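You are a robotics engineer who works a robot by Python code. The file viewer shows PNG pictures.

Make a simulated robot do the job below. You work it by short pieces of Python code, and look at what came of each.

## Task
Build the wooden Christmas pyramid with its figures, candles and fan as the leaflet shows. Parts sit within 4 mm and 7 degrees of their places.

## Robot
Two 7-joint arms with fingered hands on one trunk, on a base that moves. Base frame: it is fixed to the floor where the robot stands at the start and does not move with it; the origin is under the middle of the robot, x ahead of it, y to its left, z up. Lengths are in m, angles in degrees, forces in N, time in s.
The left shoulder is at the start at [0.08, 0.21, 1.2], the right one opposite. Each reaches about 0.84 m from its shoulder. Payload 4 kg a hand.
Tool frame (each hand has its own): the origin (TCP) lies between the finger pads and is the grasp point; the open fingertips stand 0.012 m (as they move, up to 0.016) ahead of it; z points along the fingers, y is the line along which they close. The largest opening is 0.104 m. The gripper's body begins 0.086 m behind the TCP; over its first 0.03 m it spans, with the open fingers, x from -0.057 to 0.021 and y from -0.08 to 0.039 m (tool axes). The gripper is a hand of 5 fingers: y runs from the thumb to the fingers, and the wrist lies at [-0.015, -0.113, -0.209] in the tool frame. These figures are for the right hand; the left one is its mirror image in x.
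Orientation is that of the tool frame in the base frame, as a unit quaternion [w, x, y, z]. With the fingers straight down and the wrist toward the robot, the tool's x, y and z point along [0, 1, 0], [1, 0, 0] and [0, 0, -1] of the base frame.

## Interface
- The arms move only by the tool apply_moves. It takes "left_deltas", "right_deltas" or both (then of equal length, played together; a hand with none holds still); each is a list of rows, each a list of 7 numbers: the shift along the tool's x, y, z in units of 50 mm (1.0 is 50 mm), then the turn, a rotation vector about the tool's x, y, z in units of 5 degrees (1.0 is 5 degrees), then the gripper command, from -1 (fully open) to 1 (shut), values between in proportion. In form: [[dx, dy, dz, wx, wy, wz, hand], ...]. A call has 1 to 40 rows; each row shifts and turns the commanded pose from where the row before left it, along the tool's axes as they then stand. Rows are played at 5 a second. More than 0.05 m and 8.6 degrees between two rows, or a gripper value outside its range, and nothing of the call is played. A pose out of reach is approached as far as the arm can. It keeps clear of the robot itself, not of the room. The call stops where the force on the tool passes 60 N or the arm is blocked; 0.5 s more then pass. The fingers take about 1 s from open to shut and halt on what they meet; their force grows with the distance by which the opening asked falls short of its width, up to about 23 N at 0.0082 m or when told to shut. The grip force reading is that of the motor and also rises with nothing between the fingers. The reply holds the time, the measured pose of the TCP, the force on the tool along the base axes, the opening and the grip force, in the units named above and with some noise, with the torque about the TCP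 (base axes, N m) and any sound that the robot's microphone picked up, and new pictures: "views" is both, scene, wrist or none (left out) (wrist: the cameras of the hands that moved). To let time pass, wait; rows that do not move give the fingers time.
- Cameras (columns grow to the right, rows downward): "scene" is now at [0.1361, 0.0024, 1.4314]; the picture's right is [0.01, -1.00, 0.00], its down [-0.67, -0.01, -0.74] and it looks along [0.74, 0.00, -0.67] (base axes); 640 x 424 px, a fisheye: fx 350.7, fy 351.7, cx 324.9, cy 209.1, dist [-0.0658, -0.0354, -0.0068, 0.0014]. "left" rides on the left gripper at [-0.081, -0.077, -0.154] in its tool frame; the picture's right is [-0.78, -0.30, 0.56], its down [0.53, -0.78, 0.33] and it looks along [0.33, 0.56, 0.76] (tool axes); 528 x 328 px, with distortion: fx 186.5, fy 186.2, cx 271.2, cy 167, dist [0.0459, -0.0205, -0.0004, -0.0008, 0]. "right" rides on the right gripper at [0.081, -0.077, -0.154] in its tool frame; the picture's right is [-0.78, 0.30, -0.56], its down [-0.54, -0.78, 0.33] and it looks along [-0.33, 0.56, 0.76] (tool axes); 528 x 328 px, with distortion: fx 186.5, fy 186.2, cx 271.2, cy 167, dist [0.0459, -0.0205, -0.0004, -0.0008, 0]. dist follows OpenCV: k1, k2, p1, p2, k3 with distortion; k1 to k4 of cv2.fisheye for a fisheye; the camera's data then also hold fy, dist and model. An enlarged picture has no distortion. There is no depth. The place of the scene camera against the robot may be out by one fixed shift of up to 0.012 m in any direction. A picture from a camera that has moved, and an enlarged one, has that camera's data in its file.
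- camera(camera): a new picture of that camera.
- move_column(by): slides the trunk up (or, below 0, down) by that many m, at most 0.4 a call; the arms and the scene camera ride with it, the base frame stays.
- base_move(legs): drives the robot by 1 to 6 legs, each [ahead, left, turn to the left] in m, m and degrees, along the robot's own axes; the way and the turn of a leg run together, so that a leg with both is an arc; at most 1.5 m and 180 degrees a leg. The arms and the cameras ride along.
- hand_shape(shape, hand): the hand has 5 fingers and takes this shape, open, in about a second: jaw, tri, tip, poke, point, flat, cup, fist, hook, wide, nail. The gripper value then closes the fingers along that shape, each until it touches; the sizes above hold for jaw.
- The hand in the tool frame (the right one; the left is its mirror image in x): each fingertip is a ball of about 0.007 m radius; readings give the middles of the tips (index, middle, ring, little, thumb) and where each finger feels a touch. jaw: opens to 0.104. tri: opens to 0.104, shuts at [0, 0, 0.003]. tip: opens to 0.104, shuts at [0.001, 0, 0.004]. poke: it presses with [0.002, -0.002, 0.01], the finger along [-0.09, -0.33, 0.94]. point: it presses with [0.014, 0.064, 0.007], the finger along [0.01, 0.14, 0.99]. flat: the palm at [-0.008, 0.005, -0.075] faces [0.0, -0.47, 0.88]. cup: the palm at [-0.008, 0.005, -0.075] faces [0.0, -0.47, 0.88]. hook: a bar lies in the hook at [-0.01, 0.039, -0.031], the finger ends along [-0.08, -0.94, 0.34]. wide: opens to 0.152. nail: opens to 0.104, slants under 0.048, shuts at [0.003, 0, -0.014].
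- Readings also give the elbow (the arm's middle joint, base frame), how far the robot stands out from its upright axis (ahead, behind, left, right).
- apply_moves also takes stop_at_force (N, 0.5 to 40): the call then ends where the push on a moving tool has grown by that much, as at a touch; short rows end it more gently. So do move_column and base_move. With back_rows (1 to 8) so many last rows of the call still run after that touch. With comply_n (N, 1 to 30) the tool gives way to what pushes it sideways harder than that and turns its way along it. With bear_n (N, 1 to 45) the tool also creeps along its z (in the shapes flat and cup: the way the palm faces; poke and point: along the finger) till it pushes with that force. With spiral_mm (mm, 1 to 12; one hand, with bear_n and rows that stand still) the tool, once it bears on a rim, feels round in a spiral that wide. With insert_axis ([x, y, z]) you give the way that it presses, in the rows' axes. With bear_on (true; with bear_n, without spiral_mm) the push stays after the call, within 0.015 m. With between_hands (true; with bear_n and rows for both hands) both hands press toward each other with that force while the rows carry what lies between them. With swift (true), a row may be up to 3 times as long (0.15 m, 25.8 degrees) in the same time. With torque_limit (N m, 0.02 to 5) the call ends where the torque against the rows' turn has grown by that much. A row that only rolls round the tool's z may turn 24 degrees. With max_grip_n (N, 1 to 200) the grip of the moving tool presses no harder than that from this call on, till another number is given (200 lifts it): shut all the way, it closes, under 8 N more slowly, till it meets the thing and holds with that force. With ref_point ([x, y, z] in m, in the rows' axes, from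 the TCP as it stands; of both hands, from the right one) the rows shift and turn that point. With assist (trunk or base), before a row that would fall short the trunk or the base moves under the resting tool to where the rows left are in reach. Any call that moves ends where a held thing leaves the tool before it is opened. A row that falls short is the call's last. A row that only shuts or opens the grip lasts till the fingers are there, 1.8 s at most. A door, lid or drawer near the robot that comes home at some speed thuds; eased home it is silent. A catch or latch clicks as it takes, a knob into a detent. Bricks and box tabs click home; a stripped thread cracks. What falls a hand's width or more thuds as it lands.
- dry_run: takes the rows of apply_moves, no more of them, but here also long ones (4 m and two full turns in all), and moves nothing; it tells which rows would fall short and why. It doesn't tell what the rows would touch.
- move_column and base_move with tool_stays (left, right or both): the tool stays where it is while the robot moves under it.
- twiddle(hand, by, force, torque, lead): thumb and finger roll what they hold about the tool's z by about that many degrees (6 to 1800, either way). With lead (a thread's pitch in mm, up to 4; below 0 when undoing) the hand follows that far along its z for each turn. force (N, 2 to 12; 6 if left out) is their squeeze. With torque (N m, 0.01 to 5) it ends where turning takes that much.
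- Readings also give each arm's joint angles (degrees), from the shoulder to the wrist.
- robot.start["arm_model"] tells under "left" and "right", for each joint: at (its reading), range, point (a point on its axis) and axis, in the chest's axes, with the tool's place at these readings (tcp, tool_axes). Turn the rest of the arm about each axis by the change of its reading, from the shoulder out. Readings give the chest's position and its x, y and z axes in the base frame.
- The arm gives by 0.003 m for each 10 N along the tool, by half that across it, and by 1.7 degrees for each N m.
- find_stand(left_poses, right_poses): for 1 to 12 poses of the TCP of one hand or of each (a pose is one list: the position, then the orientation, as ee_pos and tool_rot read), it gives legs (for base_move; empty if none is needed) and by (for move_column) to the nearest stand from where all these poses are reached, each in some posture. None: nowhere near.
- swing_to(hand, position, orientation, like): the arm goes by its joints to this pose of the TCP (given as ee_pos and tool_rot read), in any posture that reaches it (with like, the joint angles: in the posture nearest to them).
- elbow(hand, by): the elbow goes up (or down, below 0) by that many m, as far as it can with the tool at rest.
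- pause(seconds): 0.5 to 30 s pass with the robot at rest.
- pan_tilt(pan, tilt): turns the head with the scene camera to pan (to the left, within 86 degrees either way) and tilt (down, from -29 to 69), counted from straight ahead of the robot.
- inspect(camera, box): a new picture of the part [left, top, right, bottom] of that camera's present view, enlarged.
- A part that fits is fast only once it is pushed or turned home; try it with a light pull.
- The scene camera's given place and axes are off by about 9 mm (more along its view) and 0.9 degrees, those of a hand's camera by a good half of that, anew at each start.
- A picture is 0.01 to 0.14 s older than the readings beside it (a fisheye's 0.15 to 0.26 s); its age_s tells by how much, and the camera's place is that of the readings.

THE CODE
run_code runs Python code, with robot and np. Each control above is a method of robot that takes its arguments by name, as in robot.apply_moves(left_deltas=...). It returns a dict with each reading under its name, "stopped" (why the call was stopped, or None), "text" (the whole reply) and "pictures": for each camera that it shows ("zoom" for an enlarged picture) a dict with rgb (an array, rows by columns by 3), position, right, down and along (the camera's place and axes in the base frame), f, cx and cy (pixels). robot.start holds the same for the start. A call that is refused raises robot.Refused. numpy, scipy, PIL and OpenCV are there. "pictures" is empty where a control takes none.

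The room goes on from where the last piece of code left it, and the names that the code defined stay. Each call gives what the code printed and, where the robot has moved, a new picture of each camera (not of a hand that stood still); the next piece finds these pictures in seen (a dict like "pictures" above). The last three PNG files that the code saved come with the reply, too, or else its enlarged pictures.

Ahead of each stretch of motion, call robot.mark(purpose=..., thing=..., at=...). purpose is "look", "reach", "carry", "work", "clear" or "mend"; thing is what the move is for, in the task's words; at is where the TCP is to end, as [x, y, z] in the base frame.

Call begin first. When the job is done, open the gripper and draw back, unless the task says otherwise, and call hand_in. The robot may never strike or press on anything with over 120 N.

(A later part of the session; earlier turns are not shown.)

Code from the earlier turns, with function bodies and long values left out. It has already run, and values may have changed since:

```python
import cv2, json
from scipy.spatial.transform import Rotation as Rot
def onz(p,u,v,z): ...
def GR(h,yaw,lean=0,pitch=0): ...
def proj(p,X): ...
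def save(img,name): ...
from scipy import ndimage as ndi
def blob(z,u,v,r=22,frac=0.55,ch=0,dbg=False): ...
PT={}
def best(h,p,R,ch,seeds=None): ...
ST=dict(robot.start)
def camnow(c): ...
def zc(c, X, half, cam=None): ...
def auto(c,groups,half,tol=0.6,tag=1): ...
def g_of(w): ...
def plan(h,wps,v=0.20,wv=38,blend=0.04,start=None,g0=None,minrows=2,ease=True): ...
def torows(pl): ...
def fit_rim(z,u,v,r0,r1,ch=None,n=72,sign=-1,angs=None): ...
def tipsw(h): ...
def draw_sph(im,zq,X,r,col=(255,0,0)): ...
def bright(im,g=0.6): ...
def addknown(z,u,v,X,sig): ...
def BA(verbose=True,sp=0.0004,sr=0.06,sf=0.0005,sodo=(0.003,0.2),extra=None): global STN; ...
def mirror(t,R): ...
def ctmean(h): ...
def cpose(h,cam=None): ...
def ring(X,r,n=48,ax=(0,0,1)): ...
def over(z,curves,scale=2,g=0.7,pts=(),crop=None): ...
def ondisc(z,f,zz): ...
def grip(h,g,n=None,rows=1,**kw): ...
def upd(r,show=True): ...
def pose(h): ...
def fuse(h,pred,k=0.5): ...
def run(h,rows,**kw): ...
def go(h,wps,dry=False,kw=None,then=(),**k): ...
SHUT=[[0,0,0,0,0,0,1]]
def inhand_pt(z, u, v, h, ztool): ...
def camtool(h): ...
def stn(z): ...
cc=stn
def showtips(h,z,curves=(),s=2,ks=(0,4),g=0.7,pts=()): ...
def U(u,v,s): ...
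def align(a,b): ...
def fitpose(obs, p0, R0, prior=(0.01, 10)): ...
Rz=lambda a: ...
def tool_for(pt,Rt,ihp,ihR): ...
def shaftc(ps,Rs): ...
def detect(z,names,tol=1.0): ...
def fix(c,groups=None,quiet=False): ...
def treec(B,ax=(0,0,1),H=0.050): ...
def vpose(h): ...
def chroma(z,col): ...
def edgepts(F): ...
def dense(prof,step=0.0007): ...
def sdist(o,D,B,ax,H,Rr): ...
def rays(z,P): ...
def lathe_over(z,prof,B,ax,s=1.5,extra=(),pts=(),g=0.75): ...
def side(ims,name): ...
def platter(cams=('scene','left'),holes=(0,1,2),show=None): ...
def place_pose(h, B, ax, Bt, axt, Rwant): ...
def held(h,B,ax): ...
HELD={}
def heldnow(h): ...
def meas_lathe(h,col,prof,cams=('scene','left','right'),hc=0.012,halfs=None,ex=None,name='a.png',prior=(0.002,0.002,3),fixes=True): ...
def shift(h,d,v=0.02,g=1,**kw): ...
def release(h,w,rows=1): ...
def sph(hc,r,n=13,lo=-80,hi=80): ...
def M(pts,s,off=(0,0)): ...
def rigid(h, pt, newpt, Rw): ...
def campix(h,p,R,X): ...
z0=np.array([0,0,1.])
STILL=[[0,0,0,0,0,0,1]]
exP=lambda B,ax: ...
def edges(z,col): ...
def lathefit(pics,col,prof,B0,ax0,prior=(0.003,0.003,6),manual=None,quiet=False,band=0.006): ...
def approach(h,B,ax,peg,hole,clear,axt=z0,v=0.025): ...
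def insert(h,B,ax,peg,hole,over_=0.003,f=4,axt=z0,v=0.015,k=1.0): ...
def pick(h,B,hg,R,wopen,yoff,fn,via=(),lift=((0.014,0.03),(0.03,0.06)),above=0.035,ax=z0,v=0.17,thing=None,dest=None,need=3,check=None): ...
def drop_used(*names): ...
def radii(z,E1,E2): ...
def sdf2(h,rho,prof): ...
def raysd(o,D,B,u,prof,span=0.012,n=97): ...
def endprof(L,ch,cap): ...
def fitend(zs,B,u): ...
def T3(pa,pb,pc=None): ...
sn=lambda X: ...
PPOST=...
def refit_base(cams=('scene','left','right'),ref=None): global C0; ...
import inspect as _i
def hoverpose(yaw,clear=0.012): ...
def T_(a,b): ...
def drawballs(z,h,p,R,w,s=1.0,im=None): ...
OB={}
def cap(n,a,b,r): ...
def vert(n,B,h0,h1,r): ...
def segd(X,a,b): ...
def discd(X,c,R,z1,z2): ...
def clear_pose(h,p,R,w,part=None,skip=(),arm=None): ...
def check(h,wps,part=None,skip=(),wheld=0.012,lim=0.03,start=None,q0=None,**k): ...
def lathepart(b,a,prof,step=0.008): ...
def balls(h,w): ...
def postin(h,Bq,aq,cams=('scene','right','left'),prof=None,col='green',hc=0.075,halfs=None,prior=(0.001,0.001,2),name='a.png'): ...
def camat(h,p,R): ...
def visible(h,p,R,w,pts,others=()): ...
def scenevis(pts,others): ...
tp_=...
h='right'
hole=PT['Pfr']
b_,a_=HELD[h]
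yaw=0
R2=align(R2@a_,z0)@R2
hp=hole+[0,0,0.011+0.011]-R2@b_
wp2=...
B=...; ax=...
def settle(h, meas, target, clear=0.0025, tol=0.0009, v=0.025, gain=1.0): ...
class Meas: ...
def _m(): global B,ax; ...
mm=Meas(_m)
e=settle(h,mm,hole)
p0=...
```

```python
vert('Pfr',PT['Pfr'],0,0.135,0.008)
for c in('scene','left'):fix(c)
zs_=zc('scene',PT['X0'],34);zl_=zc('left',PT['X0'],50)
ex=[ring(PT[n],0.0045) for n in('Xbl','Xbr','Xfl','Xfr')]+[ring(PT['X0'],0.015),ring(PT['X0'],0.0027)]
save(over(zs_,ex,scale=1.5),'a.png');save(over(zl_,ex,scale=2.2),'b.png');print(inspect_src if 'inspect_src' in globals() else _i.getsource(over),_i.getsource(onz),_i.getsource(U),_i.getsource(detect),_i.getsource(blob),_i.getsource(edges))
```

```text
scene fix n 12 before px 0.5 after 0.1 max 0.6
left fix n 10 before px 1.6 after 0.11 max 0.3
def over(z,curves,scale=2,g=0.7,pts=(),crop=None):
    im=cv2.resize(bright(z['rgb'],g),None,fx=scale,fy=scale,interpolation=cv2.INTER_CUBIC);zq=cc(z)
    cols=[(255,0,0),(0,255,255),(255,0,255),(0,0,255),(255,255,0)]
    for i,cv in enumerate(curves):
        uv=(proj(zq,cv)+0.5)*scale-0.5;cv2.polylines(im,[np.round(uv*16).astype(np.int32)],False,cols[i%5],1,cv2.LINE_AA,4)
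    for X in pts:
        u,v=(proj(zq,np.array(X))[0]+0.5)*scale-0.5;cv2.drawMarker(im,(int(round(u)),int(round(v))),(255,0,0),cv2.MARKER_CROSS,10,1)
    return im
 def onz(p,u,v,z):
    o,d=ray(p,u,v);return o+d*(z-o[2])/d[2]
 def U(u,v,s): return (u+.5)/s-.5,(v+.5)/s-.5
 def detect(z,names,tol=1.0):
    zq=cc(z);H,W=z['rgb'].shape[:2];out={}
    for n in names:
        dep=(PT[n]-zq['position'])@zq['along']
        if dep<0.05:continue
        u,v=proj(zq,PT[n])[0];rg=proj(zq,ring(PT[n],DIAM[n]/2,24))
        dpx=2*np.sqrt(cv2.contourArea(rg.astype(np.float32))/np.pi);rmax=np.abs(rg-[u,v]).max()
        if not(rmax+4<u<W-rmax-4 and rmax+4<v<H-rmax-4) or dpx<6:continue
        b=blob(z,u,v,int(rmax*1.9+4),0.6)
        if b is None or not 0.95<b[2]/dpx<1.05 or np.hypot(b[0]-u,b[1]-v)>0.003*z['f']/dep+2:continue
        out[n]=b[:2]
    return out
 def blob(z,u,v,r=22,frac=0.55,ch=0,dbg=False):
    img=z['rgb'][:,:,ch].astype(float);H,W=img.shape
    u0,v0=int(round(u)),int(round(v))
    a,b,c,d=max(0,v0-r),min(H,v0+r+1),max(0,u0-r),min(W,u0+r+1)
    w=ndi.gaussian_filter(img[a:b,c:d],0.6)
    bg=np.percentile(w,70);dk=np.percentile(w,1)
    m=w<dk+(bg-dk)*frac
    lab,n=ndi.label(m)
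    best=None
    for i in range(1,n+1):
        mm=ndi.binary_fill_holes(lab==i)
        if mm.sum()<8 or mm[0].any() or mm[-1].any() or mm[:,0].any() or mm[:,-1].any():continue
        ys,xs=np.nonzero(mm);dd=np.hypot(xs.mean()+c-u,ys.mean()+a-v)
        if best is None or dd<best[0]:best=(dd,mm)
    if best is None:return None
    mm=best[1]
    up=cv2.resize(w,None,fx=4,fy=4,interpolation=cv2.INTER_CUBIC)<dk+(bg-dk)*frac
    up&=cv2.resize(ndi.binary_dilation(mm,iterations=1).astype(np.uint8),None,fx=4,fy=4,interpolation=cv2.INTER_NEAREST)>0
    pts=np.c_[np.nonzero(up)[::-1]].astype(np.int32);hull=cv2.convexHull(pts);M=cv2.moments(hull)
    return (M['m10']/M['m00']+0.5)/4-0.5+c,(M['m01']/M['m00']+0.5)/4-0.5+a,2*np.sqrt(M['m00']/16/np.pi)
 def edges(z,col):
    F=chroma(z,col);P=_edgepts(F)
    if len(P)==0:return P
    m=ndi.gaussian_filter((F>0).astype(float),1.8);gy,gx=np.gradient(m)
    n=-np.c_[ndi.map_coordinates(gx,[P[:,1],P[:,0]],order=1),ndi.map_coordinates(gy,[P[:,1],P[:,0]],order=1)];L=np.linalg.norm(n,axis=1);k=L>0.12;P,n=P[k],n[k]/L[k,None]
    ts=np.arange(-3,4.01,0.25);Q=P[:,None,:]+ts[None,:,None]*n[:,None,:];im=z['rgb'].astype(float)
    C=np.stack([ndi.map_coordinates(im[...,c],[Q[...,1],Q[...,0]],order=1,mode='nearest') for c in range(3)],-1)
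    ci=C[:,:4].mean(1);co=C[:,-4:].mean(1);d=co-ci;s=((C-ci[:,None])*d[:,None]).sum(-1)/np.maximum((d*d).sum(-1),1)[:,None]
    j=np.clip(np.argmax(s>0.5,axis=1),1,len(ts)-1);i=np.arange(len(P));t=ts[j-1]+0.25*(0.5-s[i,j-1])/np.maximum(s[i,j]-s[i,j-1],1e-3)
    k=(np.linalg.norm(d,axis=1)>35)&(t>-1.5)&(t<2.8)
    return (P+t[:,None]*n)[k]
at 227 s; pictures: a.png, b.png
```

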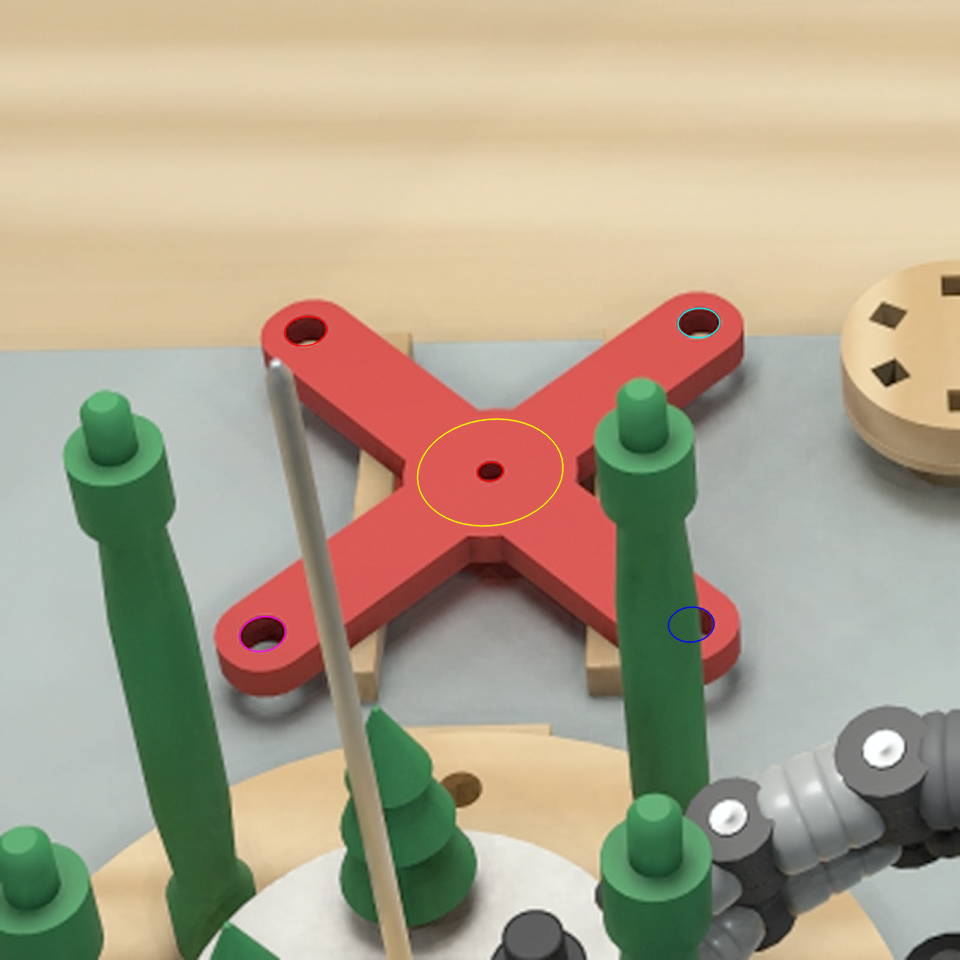

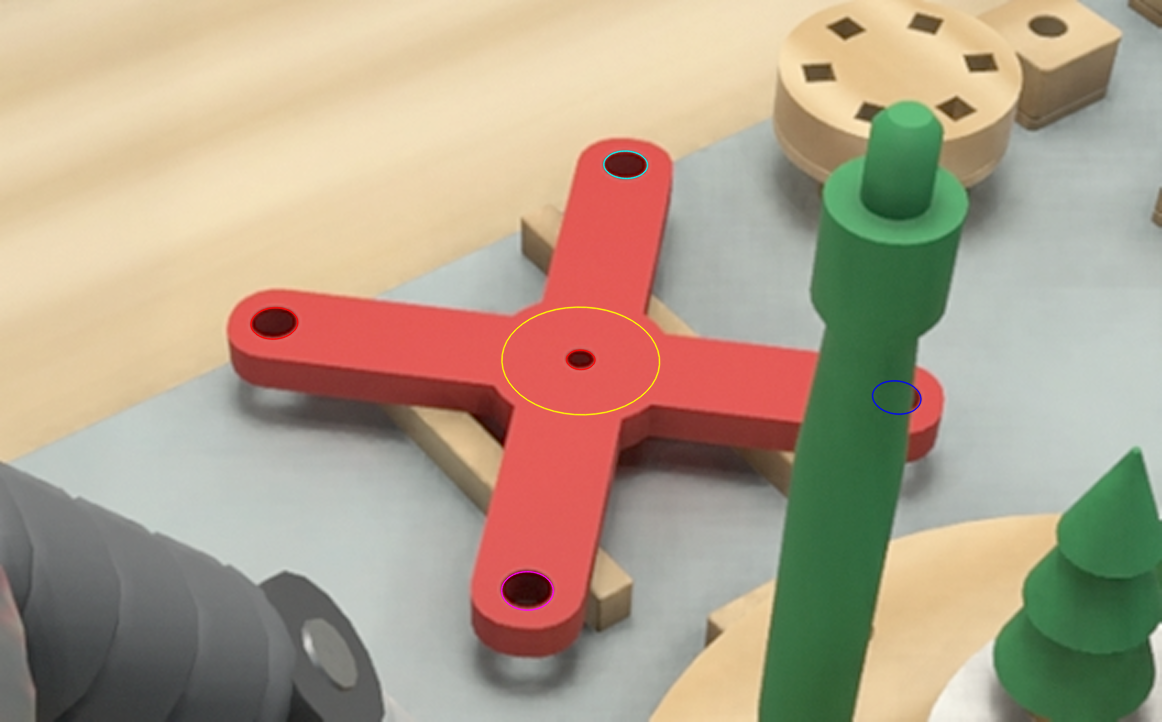

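```python
eX=(PT['Xbr']-PT['Xfl']);eX/=np.linalg.norm(eX);eY=np.cross(z0,eX);aX=np.degrees(np.arctan2(eX[1],eX[0]));print('arm azimuth',aX)
def loc(z,u,v,s,zz):X=onz(cc(z),*U(u,v,s),zz)-PT['X0'];return np.round(np.array([X@eX,X@eY])*1e3,1)
print('left cam top edges',[loc(zl_,u,v,2.2,0.9121) for u,v in[(560,235),(660,250),(495,490),(605,500),(350,297),(350,367)]])
for zz in(0.906,0.904,0.902):print(zz,'bottom edge',loc(zl_,350,400,2.2,zz),loc(zl_,720,443,2.2,zz),'scene',loc(zs_,400,621,1.5,zz),'rail',loc(zs_,588,670,1.5,zz),loc(zs_,376,675,1.5,zz),loc(zs_,412,336,1.5,zz))
h='right';p0,Rn=pose(h);g=g_of(0.034);R=GR(h,aX+90,0);gp=PT['X0']+0.030*eX+[0,0,-0.0041+0.0036]
wp=[(p0-0.04*Rn[:,2]+[0,0,0.004],None,g,0.08),([0.62,0.165,1.05],GR(h,12,55),g),([0.735,0.21,1.035],GR(h,40,12),g),(gp+[-0.003,-0.004,0.055],R,g),(gp+[0,0,0.028],R,g,0.08)]
q=check(h,wp+[(gp,R,g,0.05)],g0=g,v=0.18,wv=42,lim=0.04,skip=('cross',));r=go(h,wp+[(gp,R,g,0.05)],dry=True,g0=g,v=0.18,wv=42)
visible(h,gp+[0,0,0.028],R,0.034,{n:PT[n] for n in('X0','Xbl','Xbr','Xfl','Xfr')});scenevis({n:PT[n] for n in('X0','Xbl','Xbr','Xfl','Xfr')},[(h,gp,R,0.034)])
for dz in(0.2,0.137):
    pp=gp-PT['X0']+PT['B0']+[0,0,dz];print(best(h,pp,R,np.array(ST['chest position']),[q]));scenevis(tp_,[(h,pp,R,0.02)])
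```

```text
arm azimuth -42.27632262560735
left cam top edges [array([35.3,  9.6]), array([ 34.2, -10.7]), array([-36.9,   9.8]), array([-35.9, -10.2]), array([ 9.8, 47. ]), array([-9.7, 42.7])]
0.906 bottom edge [-12.2  42.5] [-11.5 -28.6] scene [-36. -13.] rail [-18.7 -49.7] [-48.3 -20.1] [18.3 47. ]
0.904 bottom edge [-10.1  43.1] [ -9.4 -28.5] scene [-35.  -11.5] rail [-17.6 -48.4] [-47.4 -18.7] [19.5 48.6]
0.902 bottom edge [-8.  43.7] [ -7.4 -28.4] scene [-34.1 -10.1] rail [-16.6 -47.1] [-46.5 -17.3] [20.7 50.3]
  clear mm (row,ball): {'mat': (6, 21, 0), 'Pfr': (8, 1, 16), 'Pbr': (9, 21, 42), 'figt2': (14, 1, 8), 'hub': (24, 21, 18), 'fig2': (25, 1, 8), 'rod': (38, 18, 42)} q end [-11.  67. -47.  29.  55. -53. -21.]
21 rows: every row is in reach
  cam [0.669 0.266 1.094] X0:(235,193) 0.20m 31 | Xbl:(254,152) 0.23m 22 | Xbr:(278,218) 0.23m 3 | Xfl:(183,163) 0.20m 64 | Xfr:(208,251) 0.19m 40
  scene {'X0': 17, 'Xbl': 13, 'Xbr': -9, 'Xfl': 51, 'Xfr': 34}
(np.float64(24.50783569611812), array([  1.9705,  70.2336, -47.6582,  83.5355,  50.2034, -90.4922,  12.8528]), array([ 0.4742, -0.0512,  1.1328]))
  scene {'Pfr': 114, 'rod': 23, 'tbl': 32, 'tfl': 70, 'tfr': 70, 'tbr': 14, 'T2': 31}
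(np.float64(30.7713575743459), array([  4.0491,  61.6759, -51.6275,  85.2011,  45.3111, -84.2286,  11.3429]), array([ 0.4537, -0.0607,  1.0936]))
  scene {'Pfr': 84, 'rod': -16, 'tbl': 0, 'tfl': 38, 'tfr': 37, 'tbr': -12, 'T2': -8}
at 227 s; pictures: scene
```

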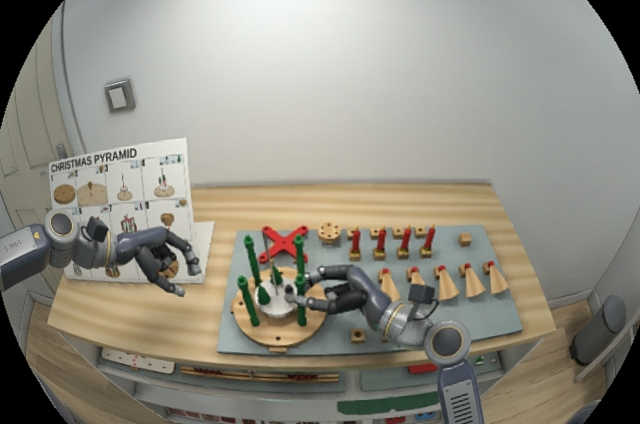

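```python
robot.mark(purpose='clear',thing='post',at=[float(x) for x in wp[0][0]])
r=release(h,0.034)
robot.mark(purpose='reach',thing='cross',at=[float(x) for x in gp])
r=go(h,wp,v=0.18,wv=42,then=[[0,0,0,0,0,0,g]])
for c in('scene','right','left'):fix(c)
pv,Rv=vpose(h);print('vision offset',(pose(h)[0]-pv)*1e3,'rot',np.degrees(Rot.from_matrix(Rv@R.T).as_rotvec()),'target in tool',Rv.T@(gp-pv)*1e3)
Xc=PT['Pbr']+[0,0,0.16]
side([zc('scene',Xc,45)['rgb'],cv2.resize(zc('left',Xc,60)['rgb'],None,fx=1.9,fy=1.9)],'a.png')
side([zc('scene',gp+[0,0,0.02],34)['rgb'],cv2.resize(zc('right',gp,70)['rgb'],None,fx=1.9,fy=1.9)],'b.png')
```

```text
>> left_mean force: [-0.04, 0.06, 0.03]
  >> right_mean force: [0.0, 0.2, 0.35]
right est [0.5671 0.2312 1.0017] meas-pred mm [-0.  -0.  -0.1] deg [-0.  0.  0.] F [-0.1, -1.1, 0.7] T [0.02, 0.0, 0.0] w 0.0335 gf 0.0 q [ 25  -2 -34 104  64 -48  20] t 228.8
right est [0.7839 0.2677 0.9406] meas-pred mm [ 2.7 -1.3  1.4] deg [ 0.1 -0.2 -0. ] F [0.2, -0.9, 0.0] T [0.01, 0.0, 0.02] w 0.0337 gf 0.0 q [ -8  68 -46  35  52 -57 -18] t 233.3
scene fix n 12 before px 0.5 after 0.13 max 0.5
right fix n 8 before px 4.7 after 0.14 max 0.4
left fix n 8 before px 1.5 after 0.11 max 0.3
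vision offset [-1.7466  0.2035 -1.3265] rot [ 0.05   -0.3129 -0.0015] target in tool [ 3.536  -1.7245 30.3067]
at 233 s; pictures: scene, right, a.png, b.png
```

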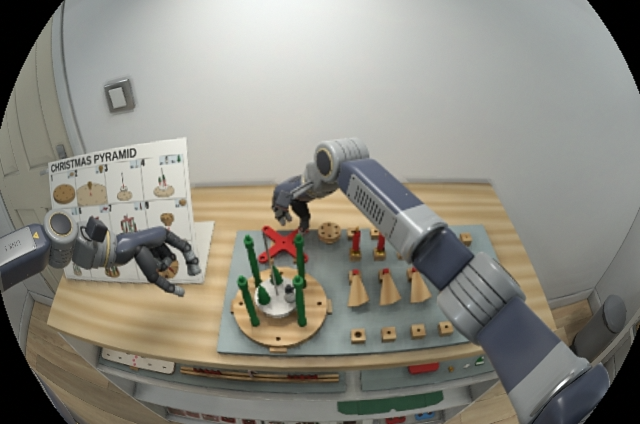

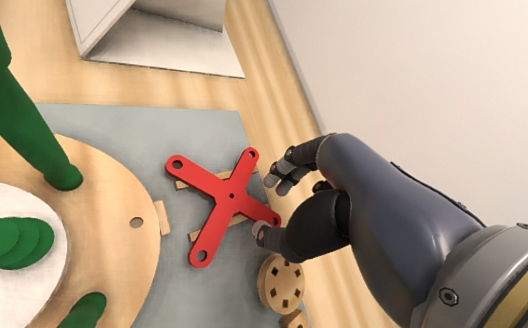

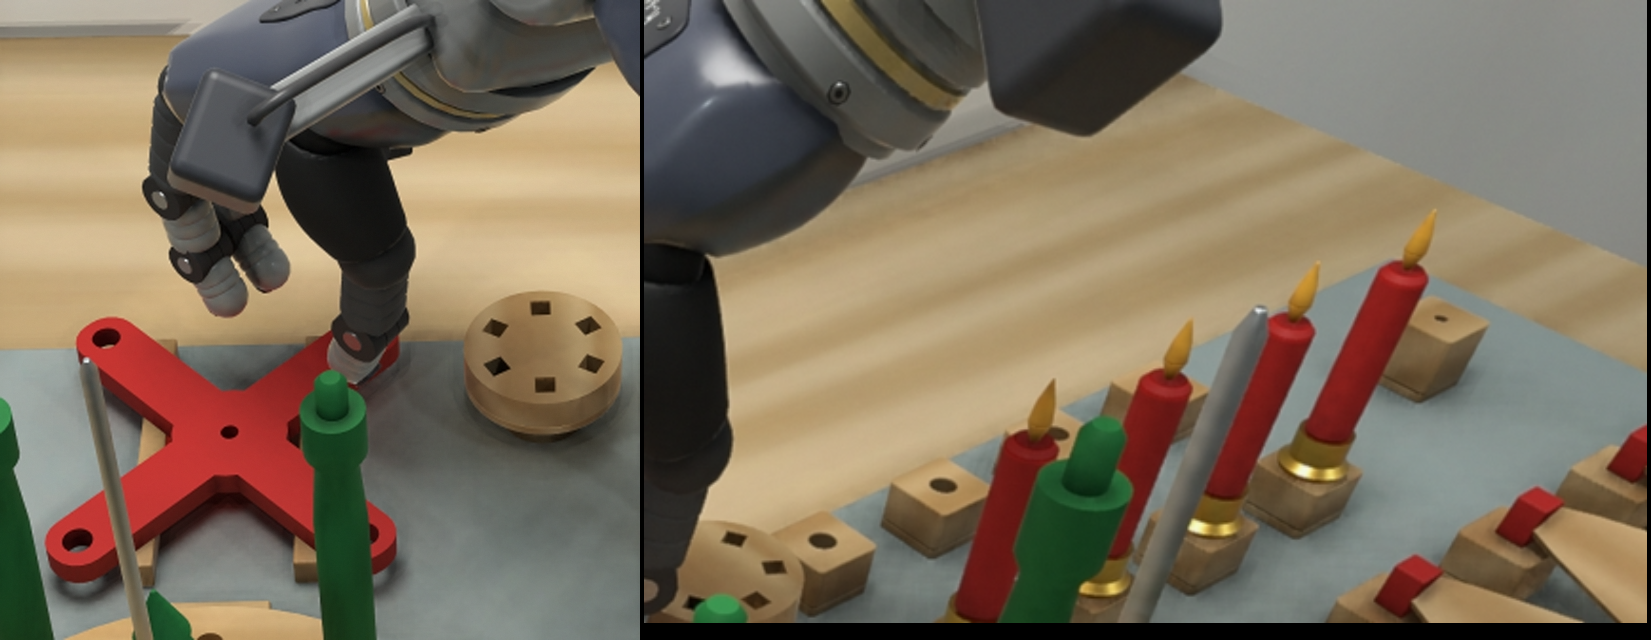

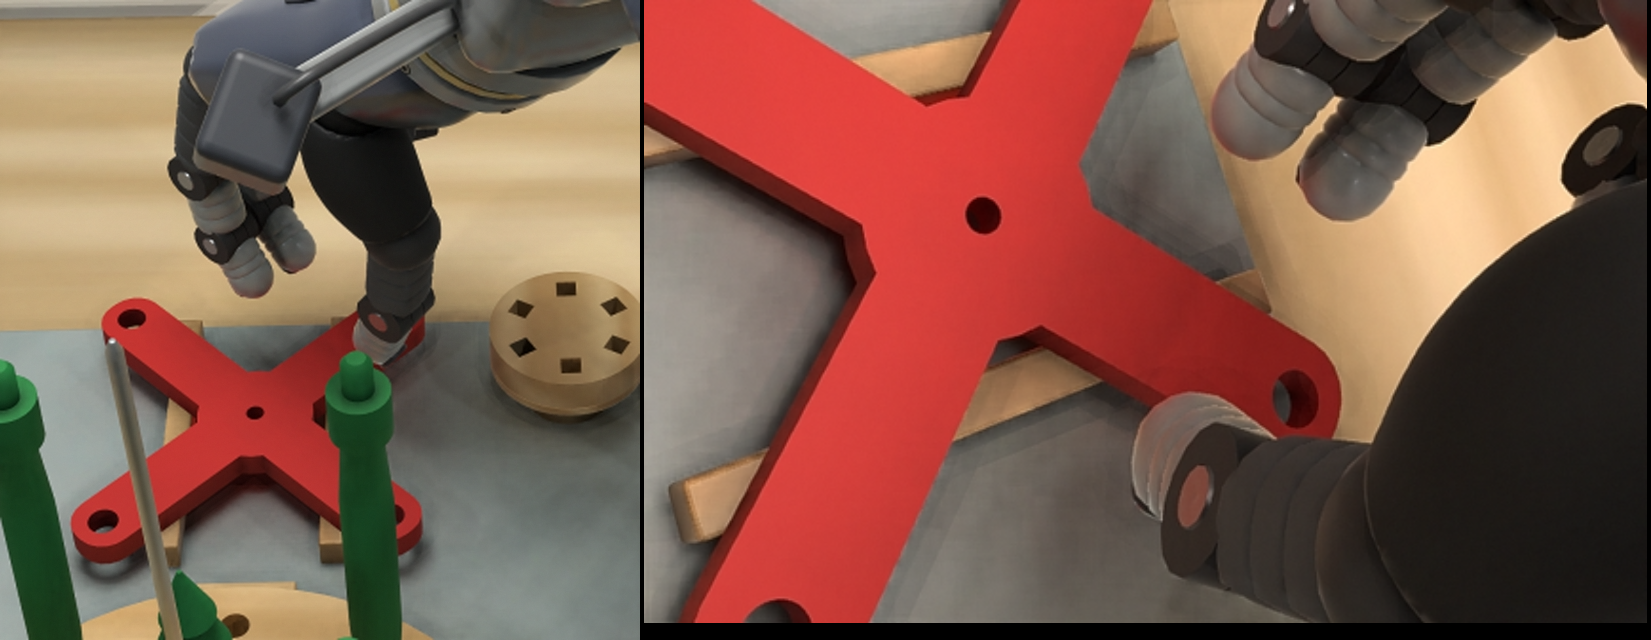

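```python
p0,Rn=pose(h);d=gp-pv
r=go(h,[(p0+[d[0],d[1],d[2]*0.55],R,g,0.05),(p0+d,R,g,0.025)],blend=0.005,then=[[0,0,0,0,0,0,g]],kw=dict(stop_at_force=3))
for c in('scene','right'):fix(c)
pv,Rv=vpose(h);print('target in tool',Rv.T@(gp-pv)*1e3)
for i in(0,1,4):
    X=pv+Rv@np.array(ST['right_fingertips'][i])-PT['X0'];print(i,np.round(np.array([X@eX,X@eY,X[2]])*1e3,1))
side([zc('scene',gp+[0,0,0.01],25)['rgb'],cv2.resize(zc('right',gp,60)['rgb'],None,fx=1.9,fy=1.9)],'b.png')
```

```text
right est [0.7802 0.2686 0.9106] meas-pred mm [-0.1 -0.4  0.8] deg [ 0.1 -0.2  0. ] F [-0.2, 0.0, -0.4] T [0.03, -0.02, 0.0] w 0.0337 gf 0.1 q [ -9  65 -46  34  52 -54 -19] t 235.1
scene fix n 12 before px 0.5 after 0.12 max 0.5
right fix n 8 before px 5.2 after 0.14 max 0.3
target in tool [-0.3225  0.0812 -0.5288]
0 [21.1 24.4 -4.6]
1 [39.2 24.  -4.8]
4 [ 29.8 -25.2  -3.8]
at 235 s; pictures: scene, right, b.png
```

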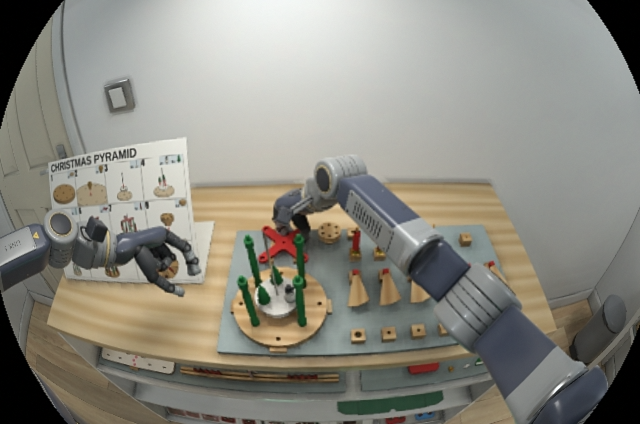

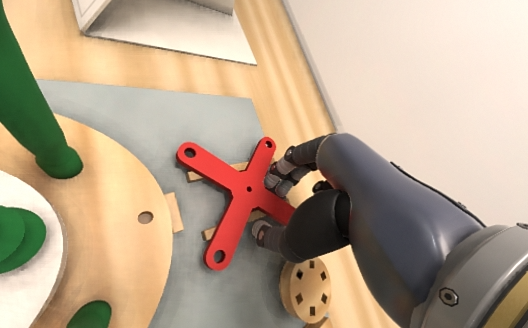

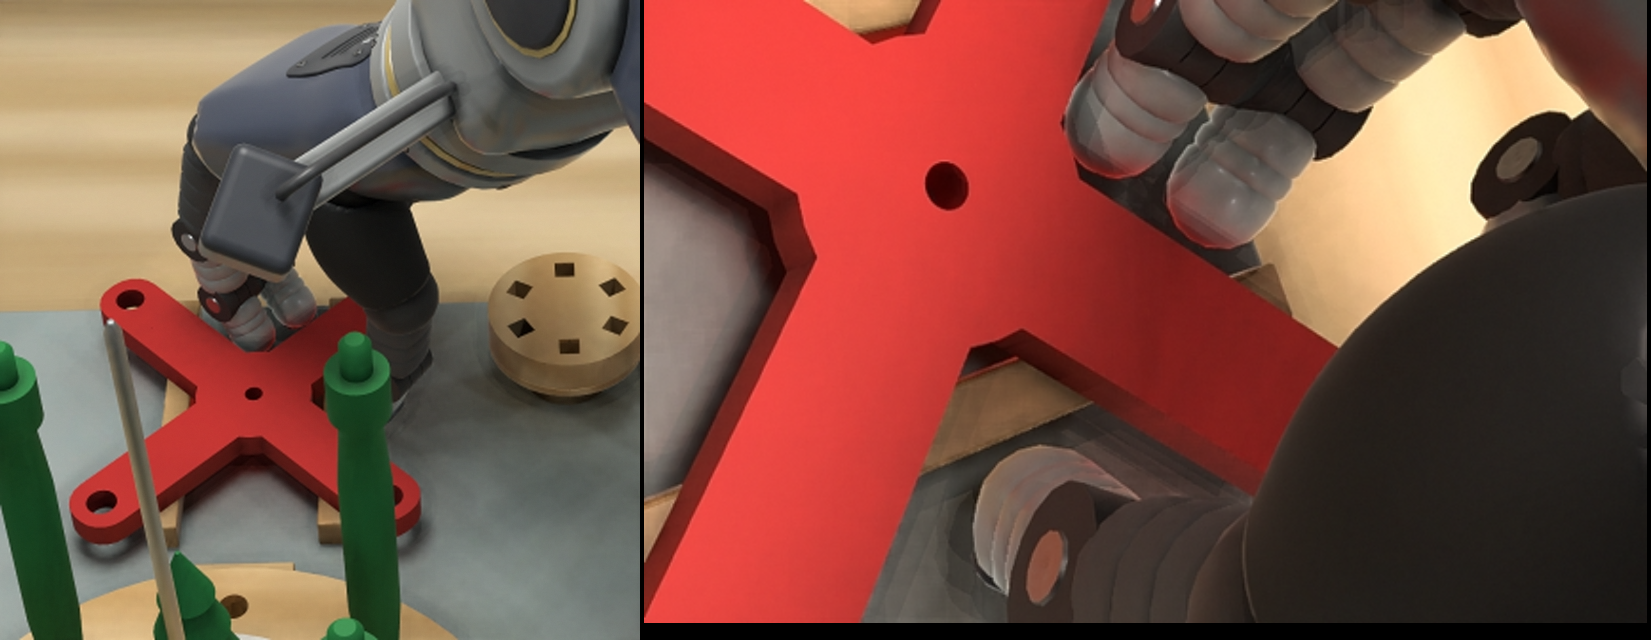

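```python
r=run(h,SHUT,max_grip_n=13)
drop_used('X0','Xbl','Xbr','Xfl','Xfr')
def crosscurves():
    P=[];N=[]
    for k in range(4):
        Q=Rz(90*k) if Rz(90).shape==(3,3) else None
        pts=[];nr=[]
        for s in np.arange(0.018,0.060,0.002):
            for sg in(1,-1):pts.append([s,sg*0.010,0]);nr.append([0,sg,0])
        for a in np.radians(np.arange(-80,81,12)):pts.append([0.060+0.010*np.cos(a),0.010*np.sin(a),0]);nr.append([np.cos(a),np.sin(a),0])
        for a in np.radians(np.arange(0,360,20)):pts.append([0.060+0.0045*np.cos(a),0.0045*np.sin(a),0]);nr.append([-np.cos(a),-np.sin(a),0])
        for a in np.radians([40,45,50]):pts.append([0.018*np.cos(a),0.018*np.sin(a),0]);nr.append([np.cos(a),np.sin(a),0])
        for a in np.radians([0,30,60]):pts.append([0.00275*np.cos(a),0.00275*np.sin(a),0]);nr.append([-np.cos(a),-np.sin(a),0])
        P+=list(np.array(pts)@Q.T);N+=list(np.array(nr,float)@Q.T)
    return np.array(P),np.array(N)
XC=crosscurves()
def isred(c):return (c[:,0]>110)&(c[:,0]>1.7*c[:,1])&(c[:,0]>1.7*c[:,2])
def facefit(zs,model,p0,R0,test=isred,prior=(0.003,3),ranges=(0.004,0.002,0.0012,0.0008),name='a.png',extra=(),scale=None,quiet=False,mingrad=10):
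    P,N=model;p,R=np.array(p0,float),R0;Z=[cc(z) for z in zs];IM=[ndi.gaussian_filter(z['rgb'].astype(float),(0.7,0.7,0)) for z in zs];x=np.zeros(6);pri=np.r_[[prior[0]]*3,[np.radians(prior[1])]*3]
    def un(x):return p0+x[:3],Rot.from_rotvec(x[3:]).as_matrix()@R0
    for rg in ranges:
        p,R=un(x);D=[]
        for z,im in zip(Z,IM):
            X=p+P@R.T;uv=proj(z,X);T=np.cross(R[:,2],N@R.T) if model[0].shape==N.shape and len(model)==2 else None
            tv=proj(z,X+1e-4*T)-uv;n=np.c_[-tv[:,1],tv[:,0]];n/=np.linalg.norm(n,axis=1)[:,None]+1e-12;n*=np.sign(((proj(z,X+1e-4*N@R.T)-uv)*n).sum(1))[:,None]
            dep=(X-z['position'])@np.array(z['along']);ppm=z['f']/dep;H,W=im.shape[:2];L=max(2.5,rg*np.median(ppm));ts=np.arange(-L-3,L+3.01,0.25)
            Q=uv[:,None]+ts[None,:,None]*n[:,None];ok=(Q.min(1)>0).all(1)&(Q[...,0].max(1)<W-1)&(Q[...,1].max(1)<H-1)
            C=np.stack([ndi.map_coordinates(im[...,c],[Q[...,1],Q[...,0]],order=1,mode='nearest') for c in range(3)],-1)
            G=np.linalg.norm(C[:,4:]-C[:,:-4],axis=2);tg=ts[2:-2];keep=[];tt=[]
            for i in np.nonzero(ok)[0]:
                g_=G[i];pk=[j for j in range(10,len(g_)-10) if g_[j]>=g_[j-1] and g_[j]>g_[j+1] and g_[j]>mingrad]
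                pk=[j for j in pk if test(C[i,j+2-10][None])[0] and (not test(C[i,j+2+10][None])[0] or C[i,j+12,0]<0.8*C[i,j-8,0])]
                if pk:
                    j=max(pk,key=lambda j:C[i,j-8,0]-8*abs(tg[j])/L);keep.append(i);tt.append(tg[j])
            k=np.array(keep,int);D.append((z,k,uv[k]+np.array(tt)[:,None]*n[k] if len(k) else np.zeros((0,2)),n[k],ppm[k]))
        def res(x):
            p,R=un(x);return np.concatenate([(((proj(z,p+P[k]@R.T)-q)*n).sum(1)/ppm) for z,k,q,n,ppm in D if len(k)])
        for it in range(4):
            s=res(x);J=np.array([(res(x+e*1e-6)-s)/1e-6 for e in np.eye(6)]).T;w=1/(1+(s/(rg*0.45))**2)**2/0.0003**2*0.1
            A=J.T@(J*w[:,None])+np.diag(1/pri**2);x=x+np.linalg.solve(A,-J.T@(w*s)-x/pri**2)
    p,R=un(x);s=res(x);sd=np.sqrt(np.diag(np.linalg.inv(A)));i=0;inl=[];ims=[]
    for zz,(z,k,q,n,ppm) in zip(zs,D):
        ss=s[i:i+len(k)];i+=len(k);inl.append((int((np.abs(ss)<0.0003).sum()),len(k)));sc_=scale or(0.9 if zz['cam']=='scene' else 1.2);im=over(zz,list(extra),scale=sc_,g=0.85)
        for u in (proj(z,p+P@R.T)+.5)*sc_-.5:
            if np.abs(u).max()<5000:cv2.circle(im,(int(round(u[0])),int(round(u[1]))),0,(255,255,255),-1)
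        for u,e in zip((q+.5)*sc_-.5,ss):cv2.circle(im,(int(round(u[0])),int(round(u[1]))),1,(0,255,255) if abs(e)<0.0003 else (255,200,0),-1)
        ims.append(im)
    if name:side(ims,name)
    if not quiet:print('face p',p,'tilt',np.degrees(R[:2,2]).round(1),'yaw',np.degrees(np.arctan2(R[1,0],R[0,0])).round(1),'sd',(sd[:3]*1e3).round(2),np.degrees(sd[3:]).round(2),'inl',inl)
    return p,R
IH={}
def inhand(h,p,R):pv,Rv=vpose(h);IH[h]=(Rv.T@(p-pv),Rv.T@R)
def inhandnow(h):pv,Rv=vpose(h);return pv+Rv@IH[h][0],Rv@IH[h][1]
for c in('scene','right','left'):fix(c)
zs=[zc('scene',PT['X0'],34),zc('right',PT['X0'],95),zc('left',PT['X0'],48)]
pX,RX=facefit(zs,XC,PT['X0'],Rz(aX));inhand(h,pX,RX);print(IH[h])
```

```text
>> left_mean force: [-0.1, 0.1, -0.16]
  >> right_mean force: [-0.18, 0.47, 0.42]
right est [0.7807 0.2692 0.9105] meas-pred mm [ 1.3  1.4 -0.2] deg [ 0.1 -0.1  0. ] F [-0.7, 1.2, 1.0] T [0.03, 0.01, 0.05] w 0.0155 gf 12.9 q [ -9  65 -46  34  52 -54 -19] t 236.4
  touch [[0.0074, 0.0089, 0.0048], [-0.0104, 0.0104, 0.0068], None, None, [-0.0004, -0.0118, 0.0032]] tips [[0.0074, 0.0132, 0.0038], [-0.0092, 0.0134, 0.0034], [-0.0005, -0.0169, 0.003]]
scene fix n 9 before px 0.7 after 0.13 max 0.4
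right fix n 7 before px 4.1 after 0.15 max 0.4
left fix n 4 before px 1.0 after 0.2 max 0.3
face p [0.7583 0.2875 0.9124] tilt [0.7 0.1] yaw -43.2 sd [0.17 0.09 0.21] [0.3  0.22 0.14] inl [(57, 116), (190, 208), (176, 212)]
(array([ 0.0295, -0.0022, -0.0007]), array([[-0.9998, -0.0175, -0.0107],
       [-0.0176,  0.9997,  0.0143],
       [ 0.0104,  0.0145, -0.9998]]))
at 236 s; pictures: scene, right, a.png
```

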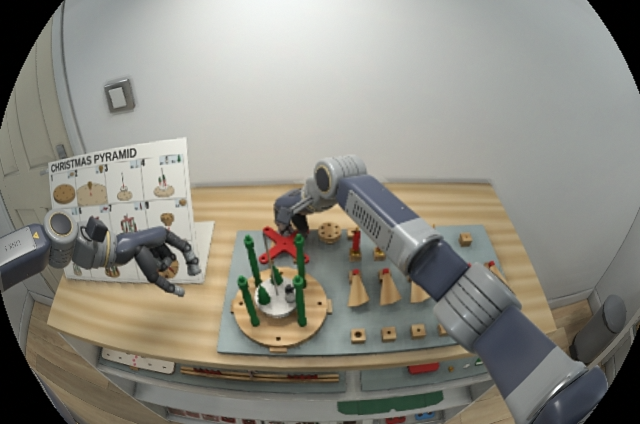

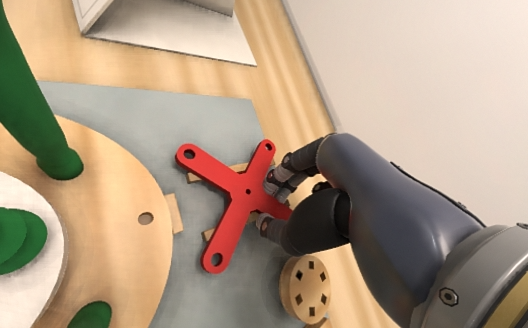

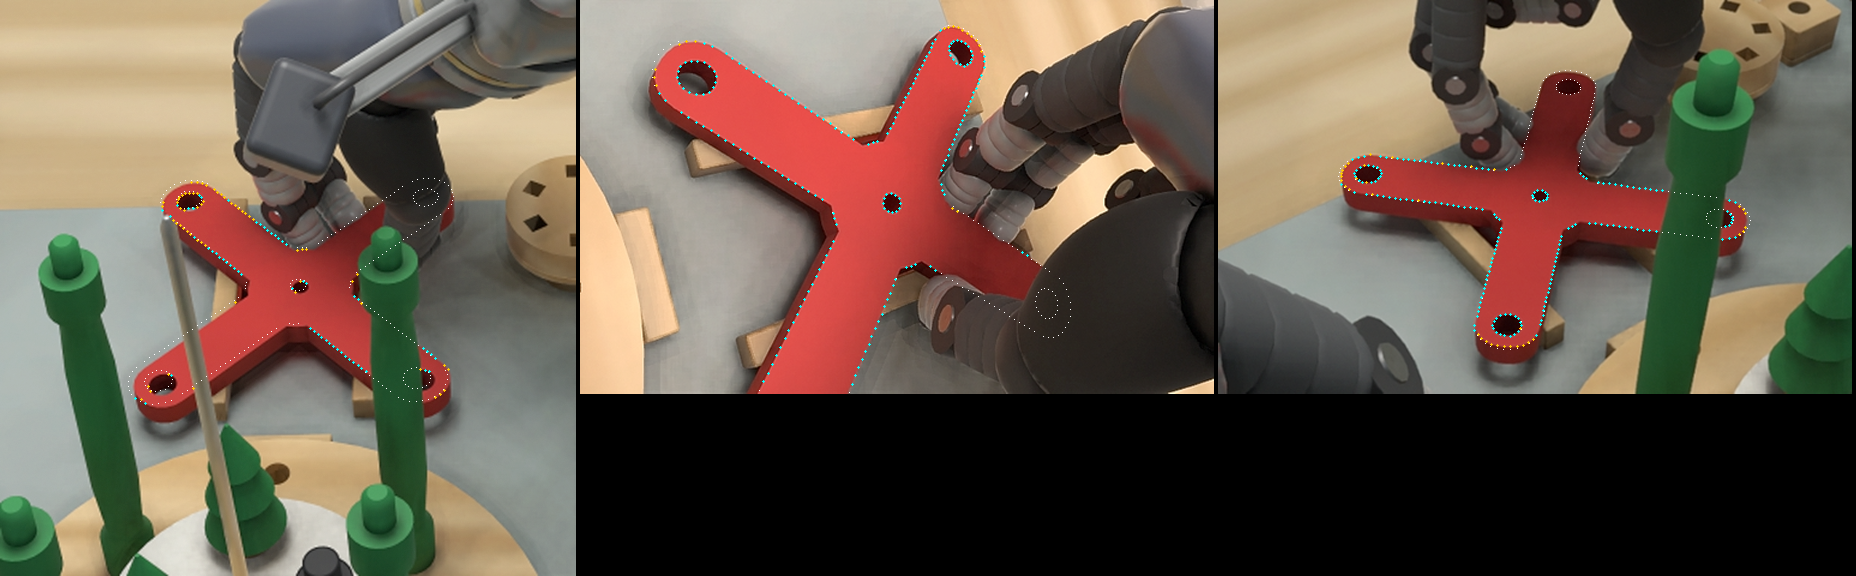

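```python
XC[0][:]=np.array([q if np.hypot(*q[:2])<0.0648 else q-0.001*q/np.linalg.norm(q)*((np.abs(q[:2]).max()-0.06)/0.01) for q in XC[0]])
robot.mark(purpose='carry',thing='cross',at=[float(x) for x in PT['B0']+0.03*eX+[0,0,0.1375]])
p0,Rn=pose(h);r=go(h,[(p0+[0,0,0.014],None,1,0.03)],blend=0,then=STILL)
for c in('scene','right','left'):fix(c)
pX,RX=inhandnow(h);zs=[zc('scene',pX,34),zc('right',pX,95),zc('left',pX,48)]
pX,RX=facefit(zs,XC,pX,RX);inhand(h,pX,RX);print(IH[h])
zs=[zc('scene',[0.6057,0.281,1.06],42),zc('left',[0.6057,0.281,1.06],80)]
PEG={}
for n in('Pbl','Pfl','Pbr','Pfr'):
    z2=[zc('scene',PT[n]+[0,0,0.11],24),zc('left',PT[n]+[0,0,0.11],45)]
    Bq,aq=lathefit(z2,'green',[q for q in PPOST if q[0]>0.08],PT[n],z0,prior=(0.002,0.0005,1));PEG[n]=Bq+0.141*aq;print(n,(PEG[n]-PT[n])*1e3)
side([over(zs[0],[ring(q,0.002) for q in PEG.values()],scale=1.3),over(zs[1],[ring(q,0.002) for q in PEG.values()],scale=2)],'b.png');zrs=zs
```

```text
right est [0.7811 0.269  0.9242] meas-pred mm [ 1.  -0.5 -0.9] deg [-0.  -0.1 -0. ] F [0.5, 0.6, -0.5] T [0.0, -0.01, -0.01] w 0.0135 gf 9.4 q [ -8  66 -45  35  51 -56 -18] t 237.7
  touch [[0.0092, 0.0091, 0.0036], [-0.0099, 0.0086, 0.0049], None, None, [-0.0001, -0.0122, 0.0032]] tips [[0.008, 0.0128, 0.0038], [-0.0096, 0.0142, 0.0046], [-0.0005, -0.0169, 0.003]]
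scene fix n 9 before px 0.7 after 0.12 max 0.3
right fix n 7 before px 2.7 after 0.13 max 0.3
left fix n 4 before px 0.9 after 0.18 max 0.3
face p [0.759  0.2868 0.9256] tilt [1.6 0.2] yaw -44.8 sd [0.14 0.07 0.16] [0.2  0.15 0.1 ] inl [(199, 203), (200, 213), (215, 222)]
(array([ 0.0295, -0.0021, -0.0009]), array([[-0.9989, -0.0425, -0.022 ],
       [-0.043 ,  0.9988,  0.0253],
       [ 0.0209,  0.0262, -0.9994]]))
lathe B [0.645 0.326 0.91 ] tilt deg [ 0.3 -0. ] sd [0.09 0.06 0.13] [0.33 0.23] inl [(0.89, -0.06), (0.88, -0.1)]
Pbl [ -0.0218  -0.4694 140.7821]
lathe B [0.5605 0.3217 0.91  ] tilt deg [ 0.1 -0.1] sd [0.08 0.07 0.15] [0.26 0.26] inl [(0.86, -0.04), (0.69, -0.08)]
Pfl [ -0.2962  -0.3405 140.7358]
lathe B [0.6496 0.2416 0.91  ] tilt deg [ 0.2 -0.1] sd [0.09 0.07 0.12] [0.29 0.25] inl [(0.88, -0.07), (0.91, -0.09)]
Pbr [ -0.286   -0.3314 140.763 ]
lathe B [0.5656 0.2371 0.91  ] tilt deg [ 0.2 -0.1] sd [0.08 0.09 0.13] [0.27 0.28] inl [(0.58, -0.02), (0.9, -0.09)]
Pfr [  0.3335  -0.4328 140.7516]
at 238 s; pictures: scene, right, a.png, b.png
```

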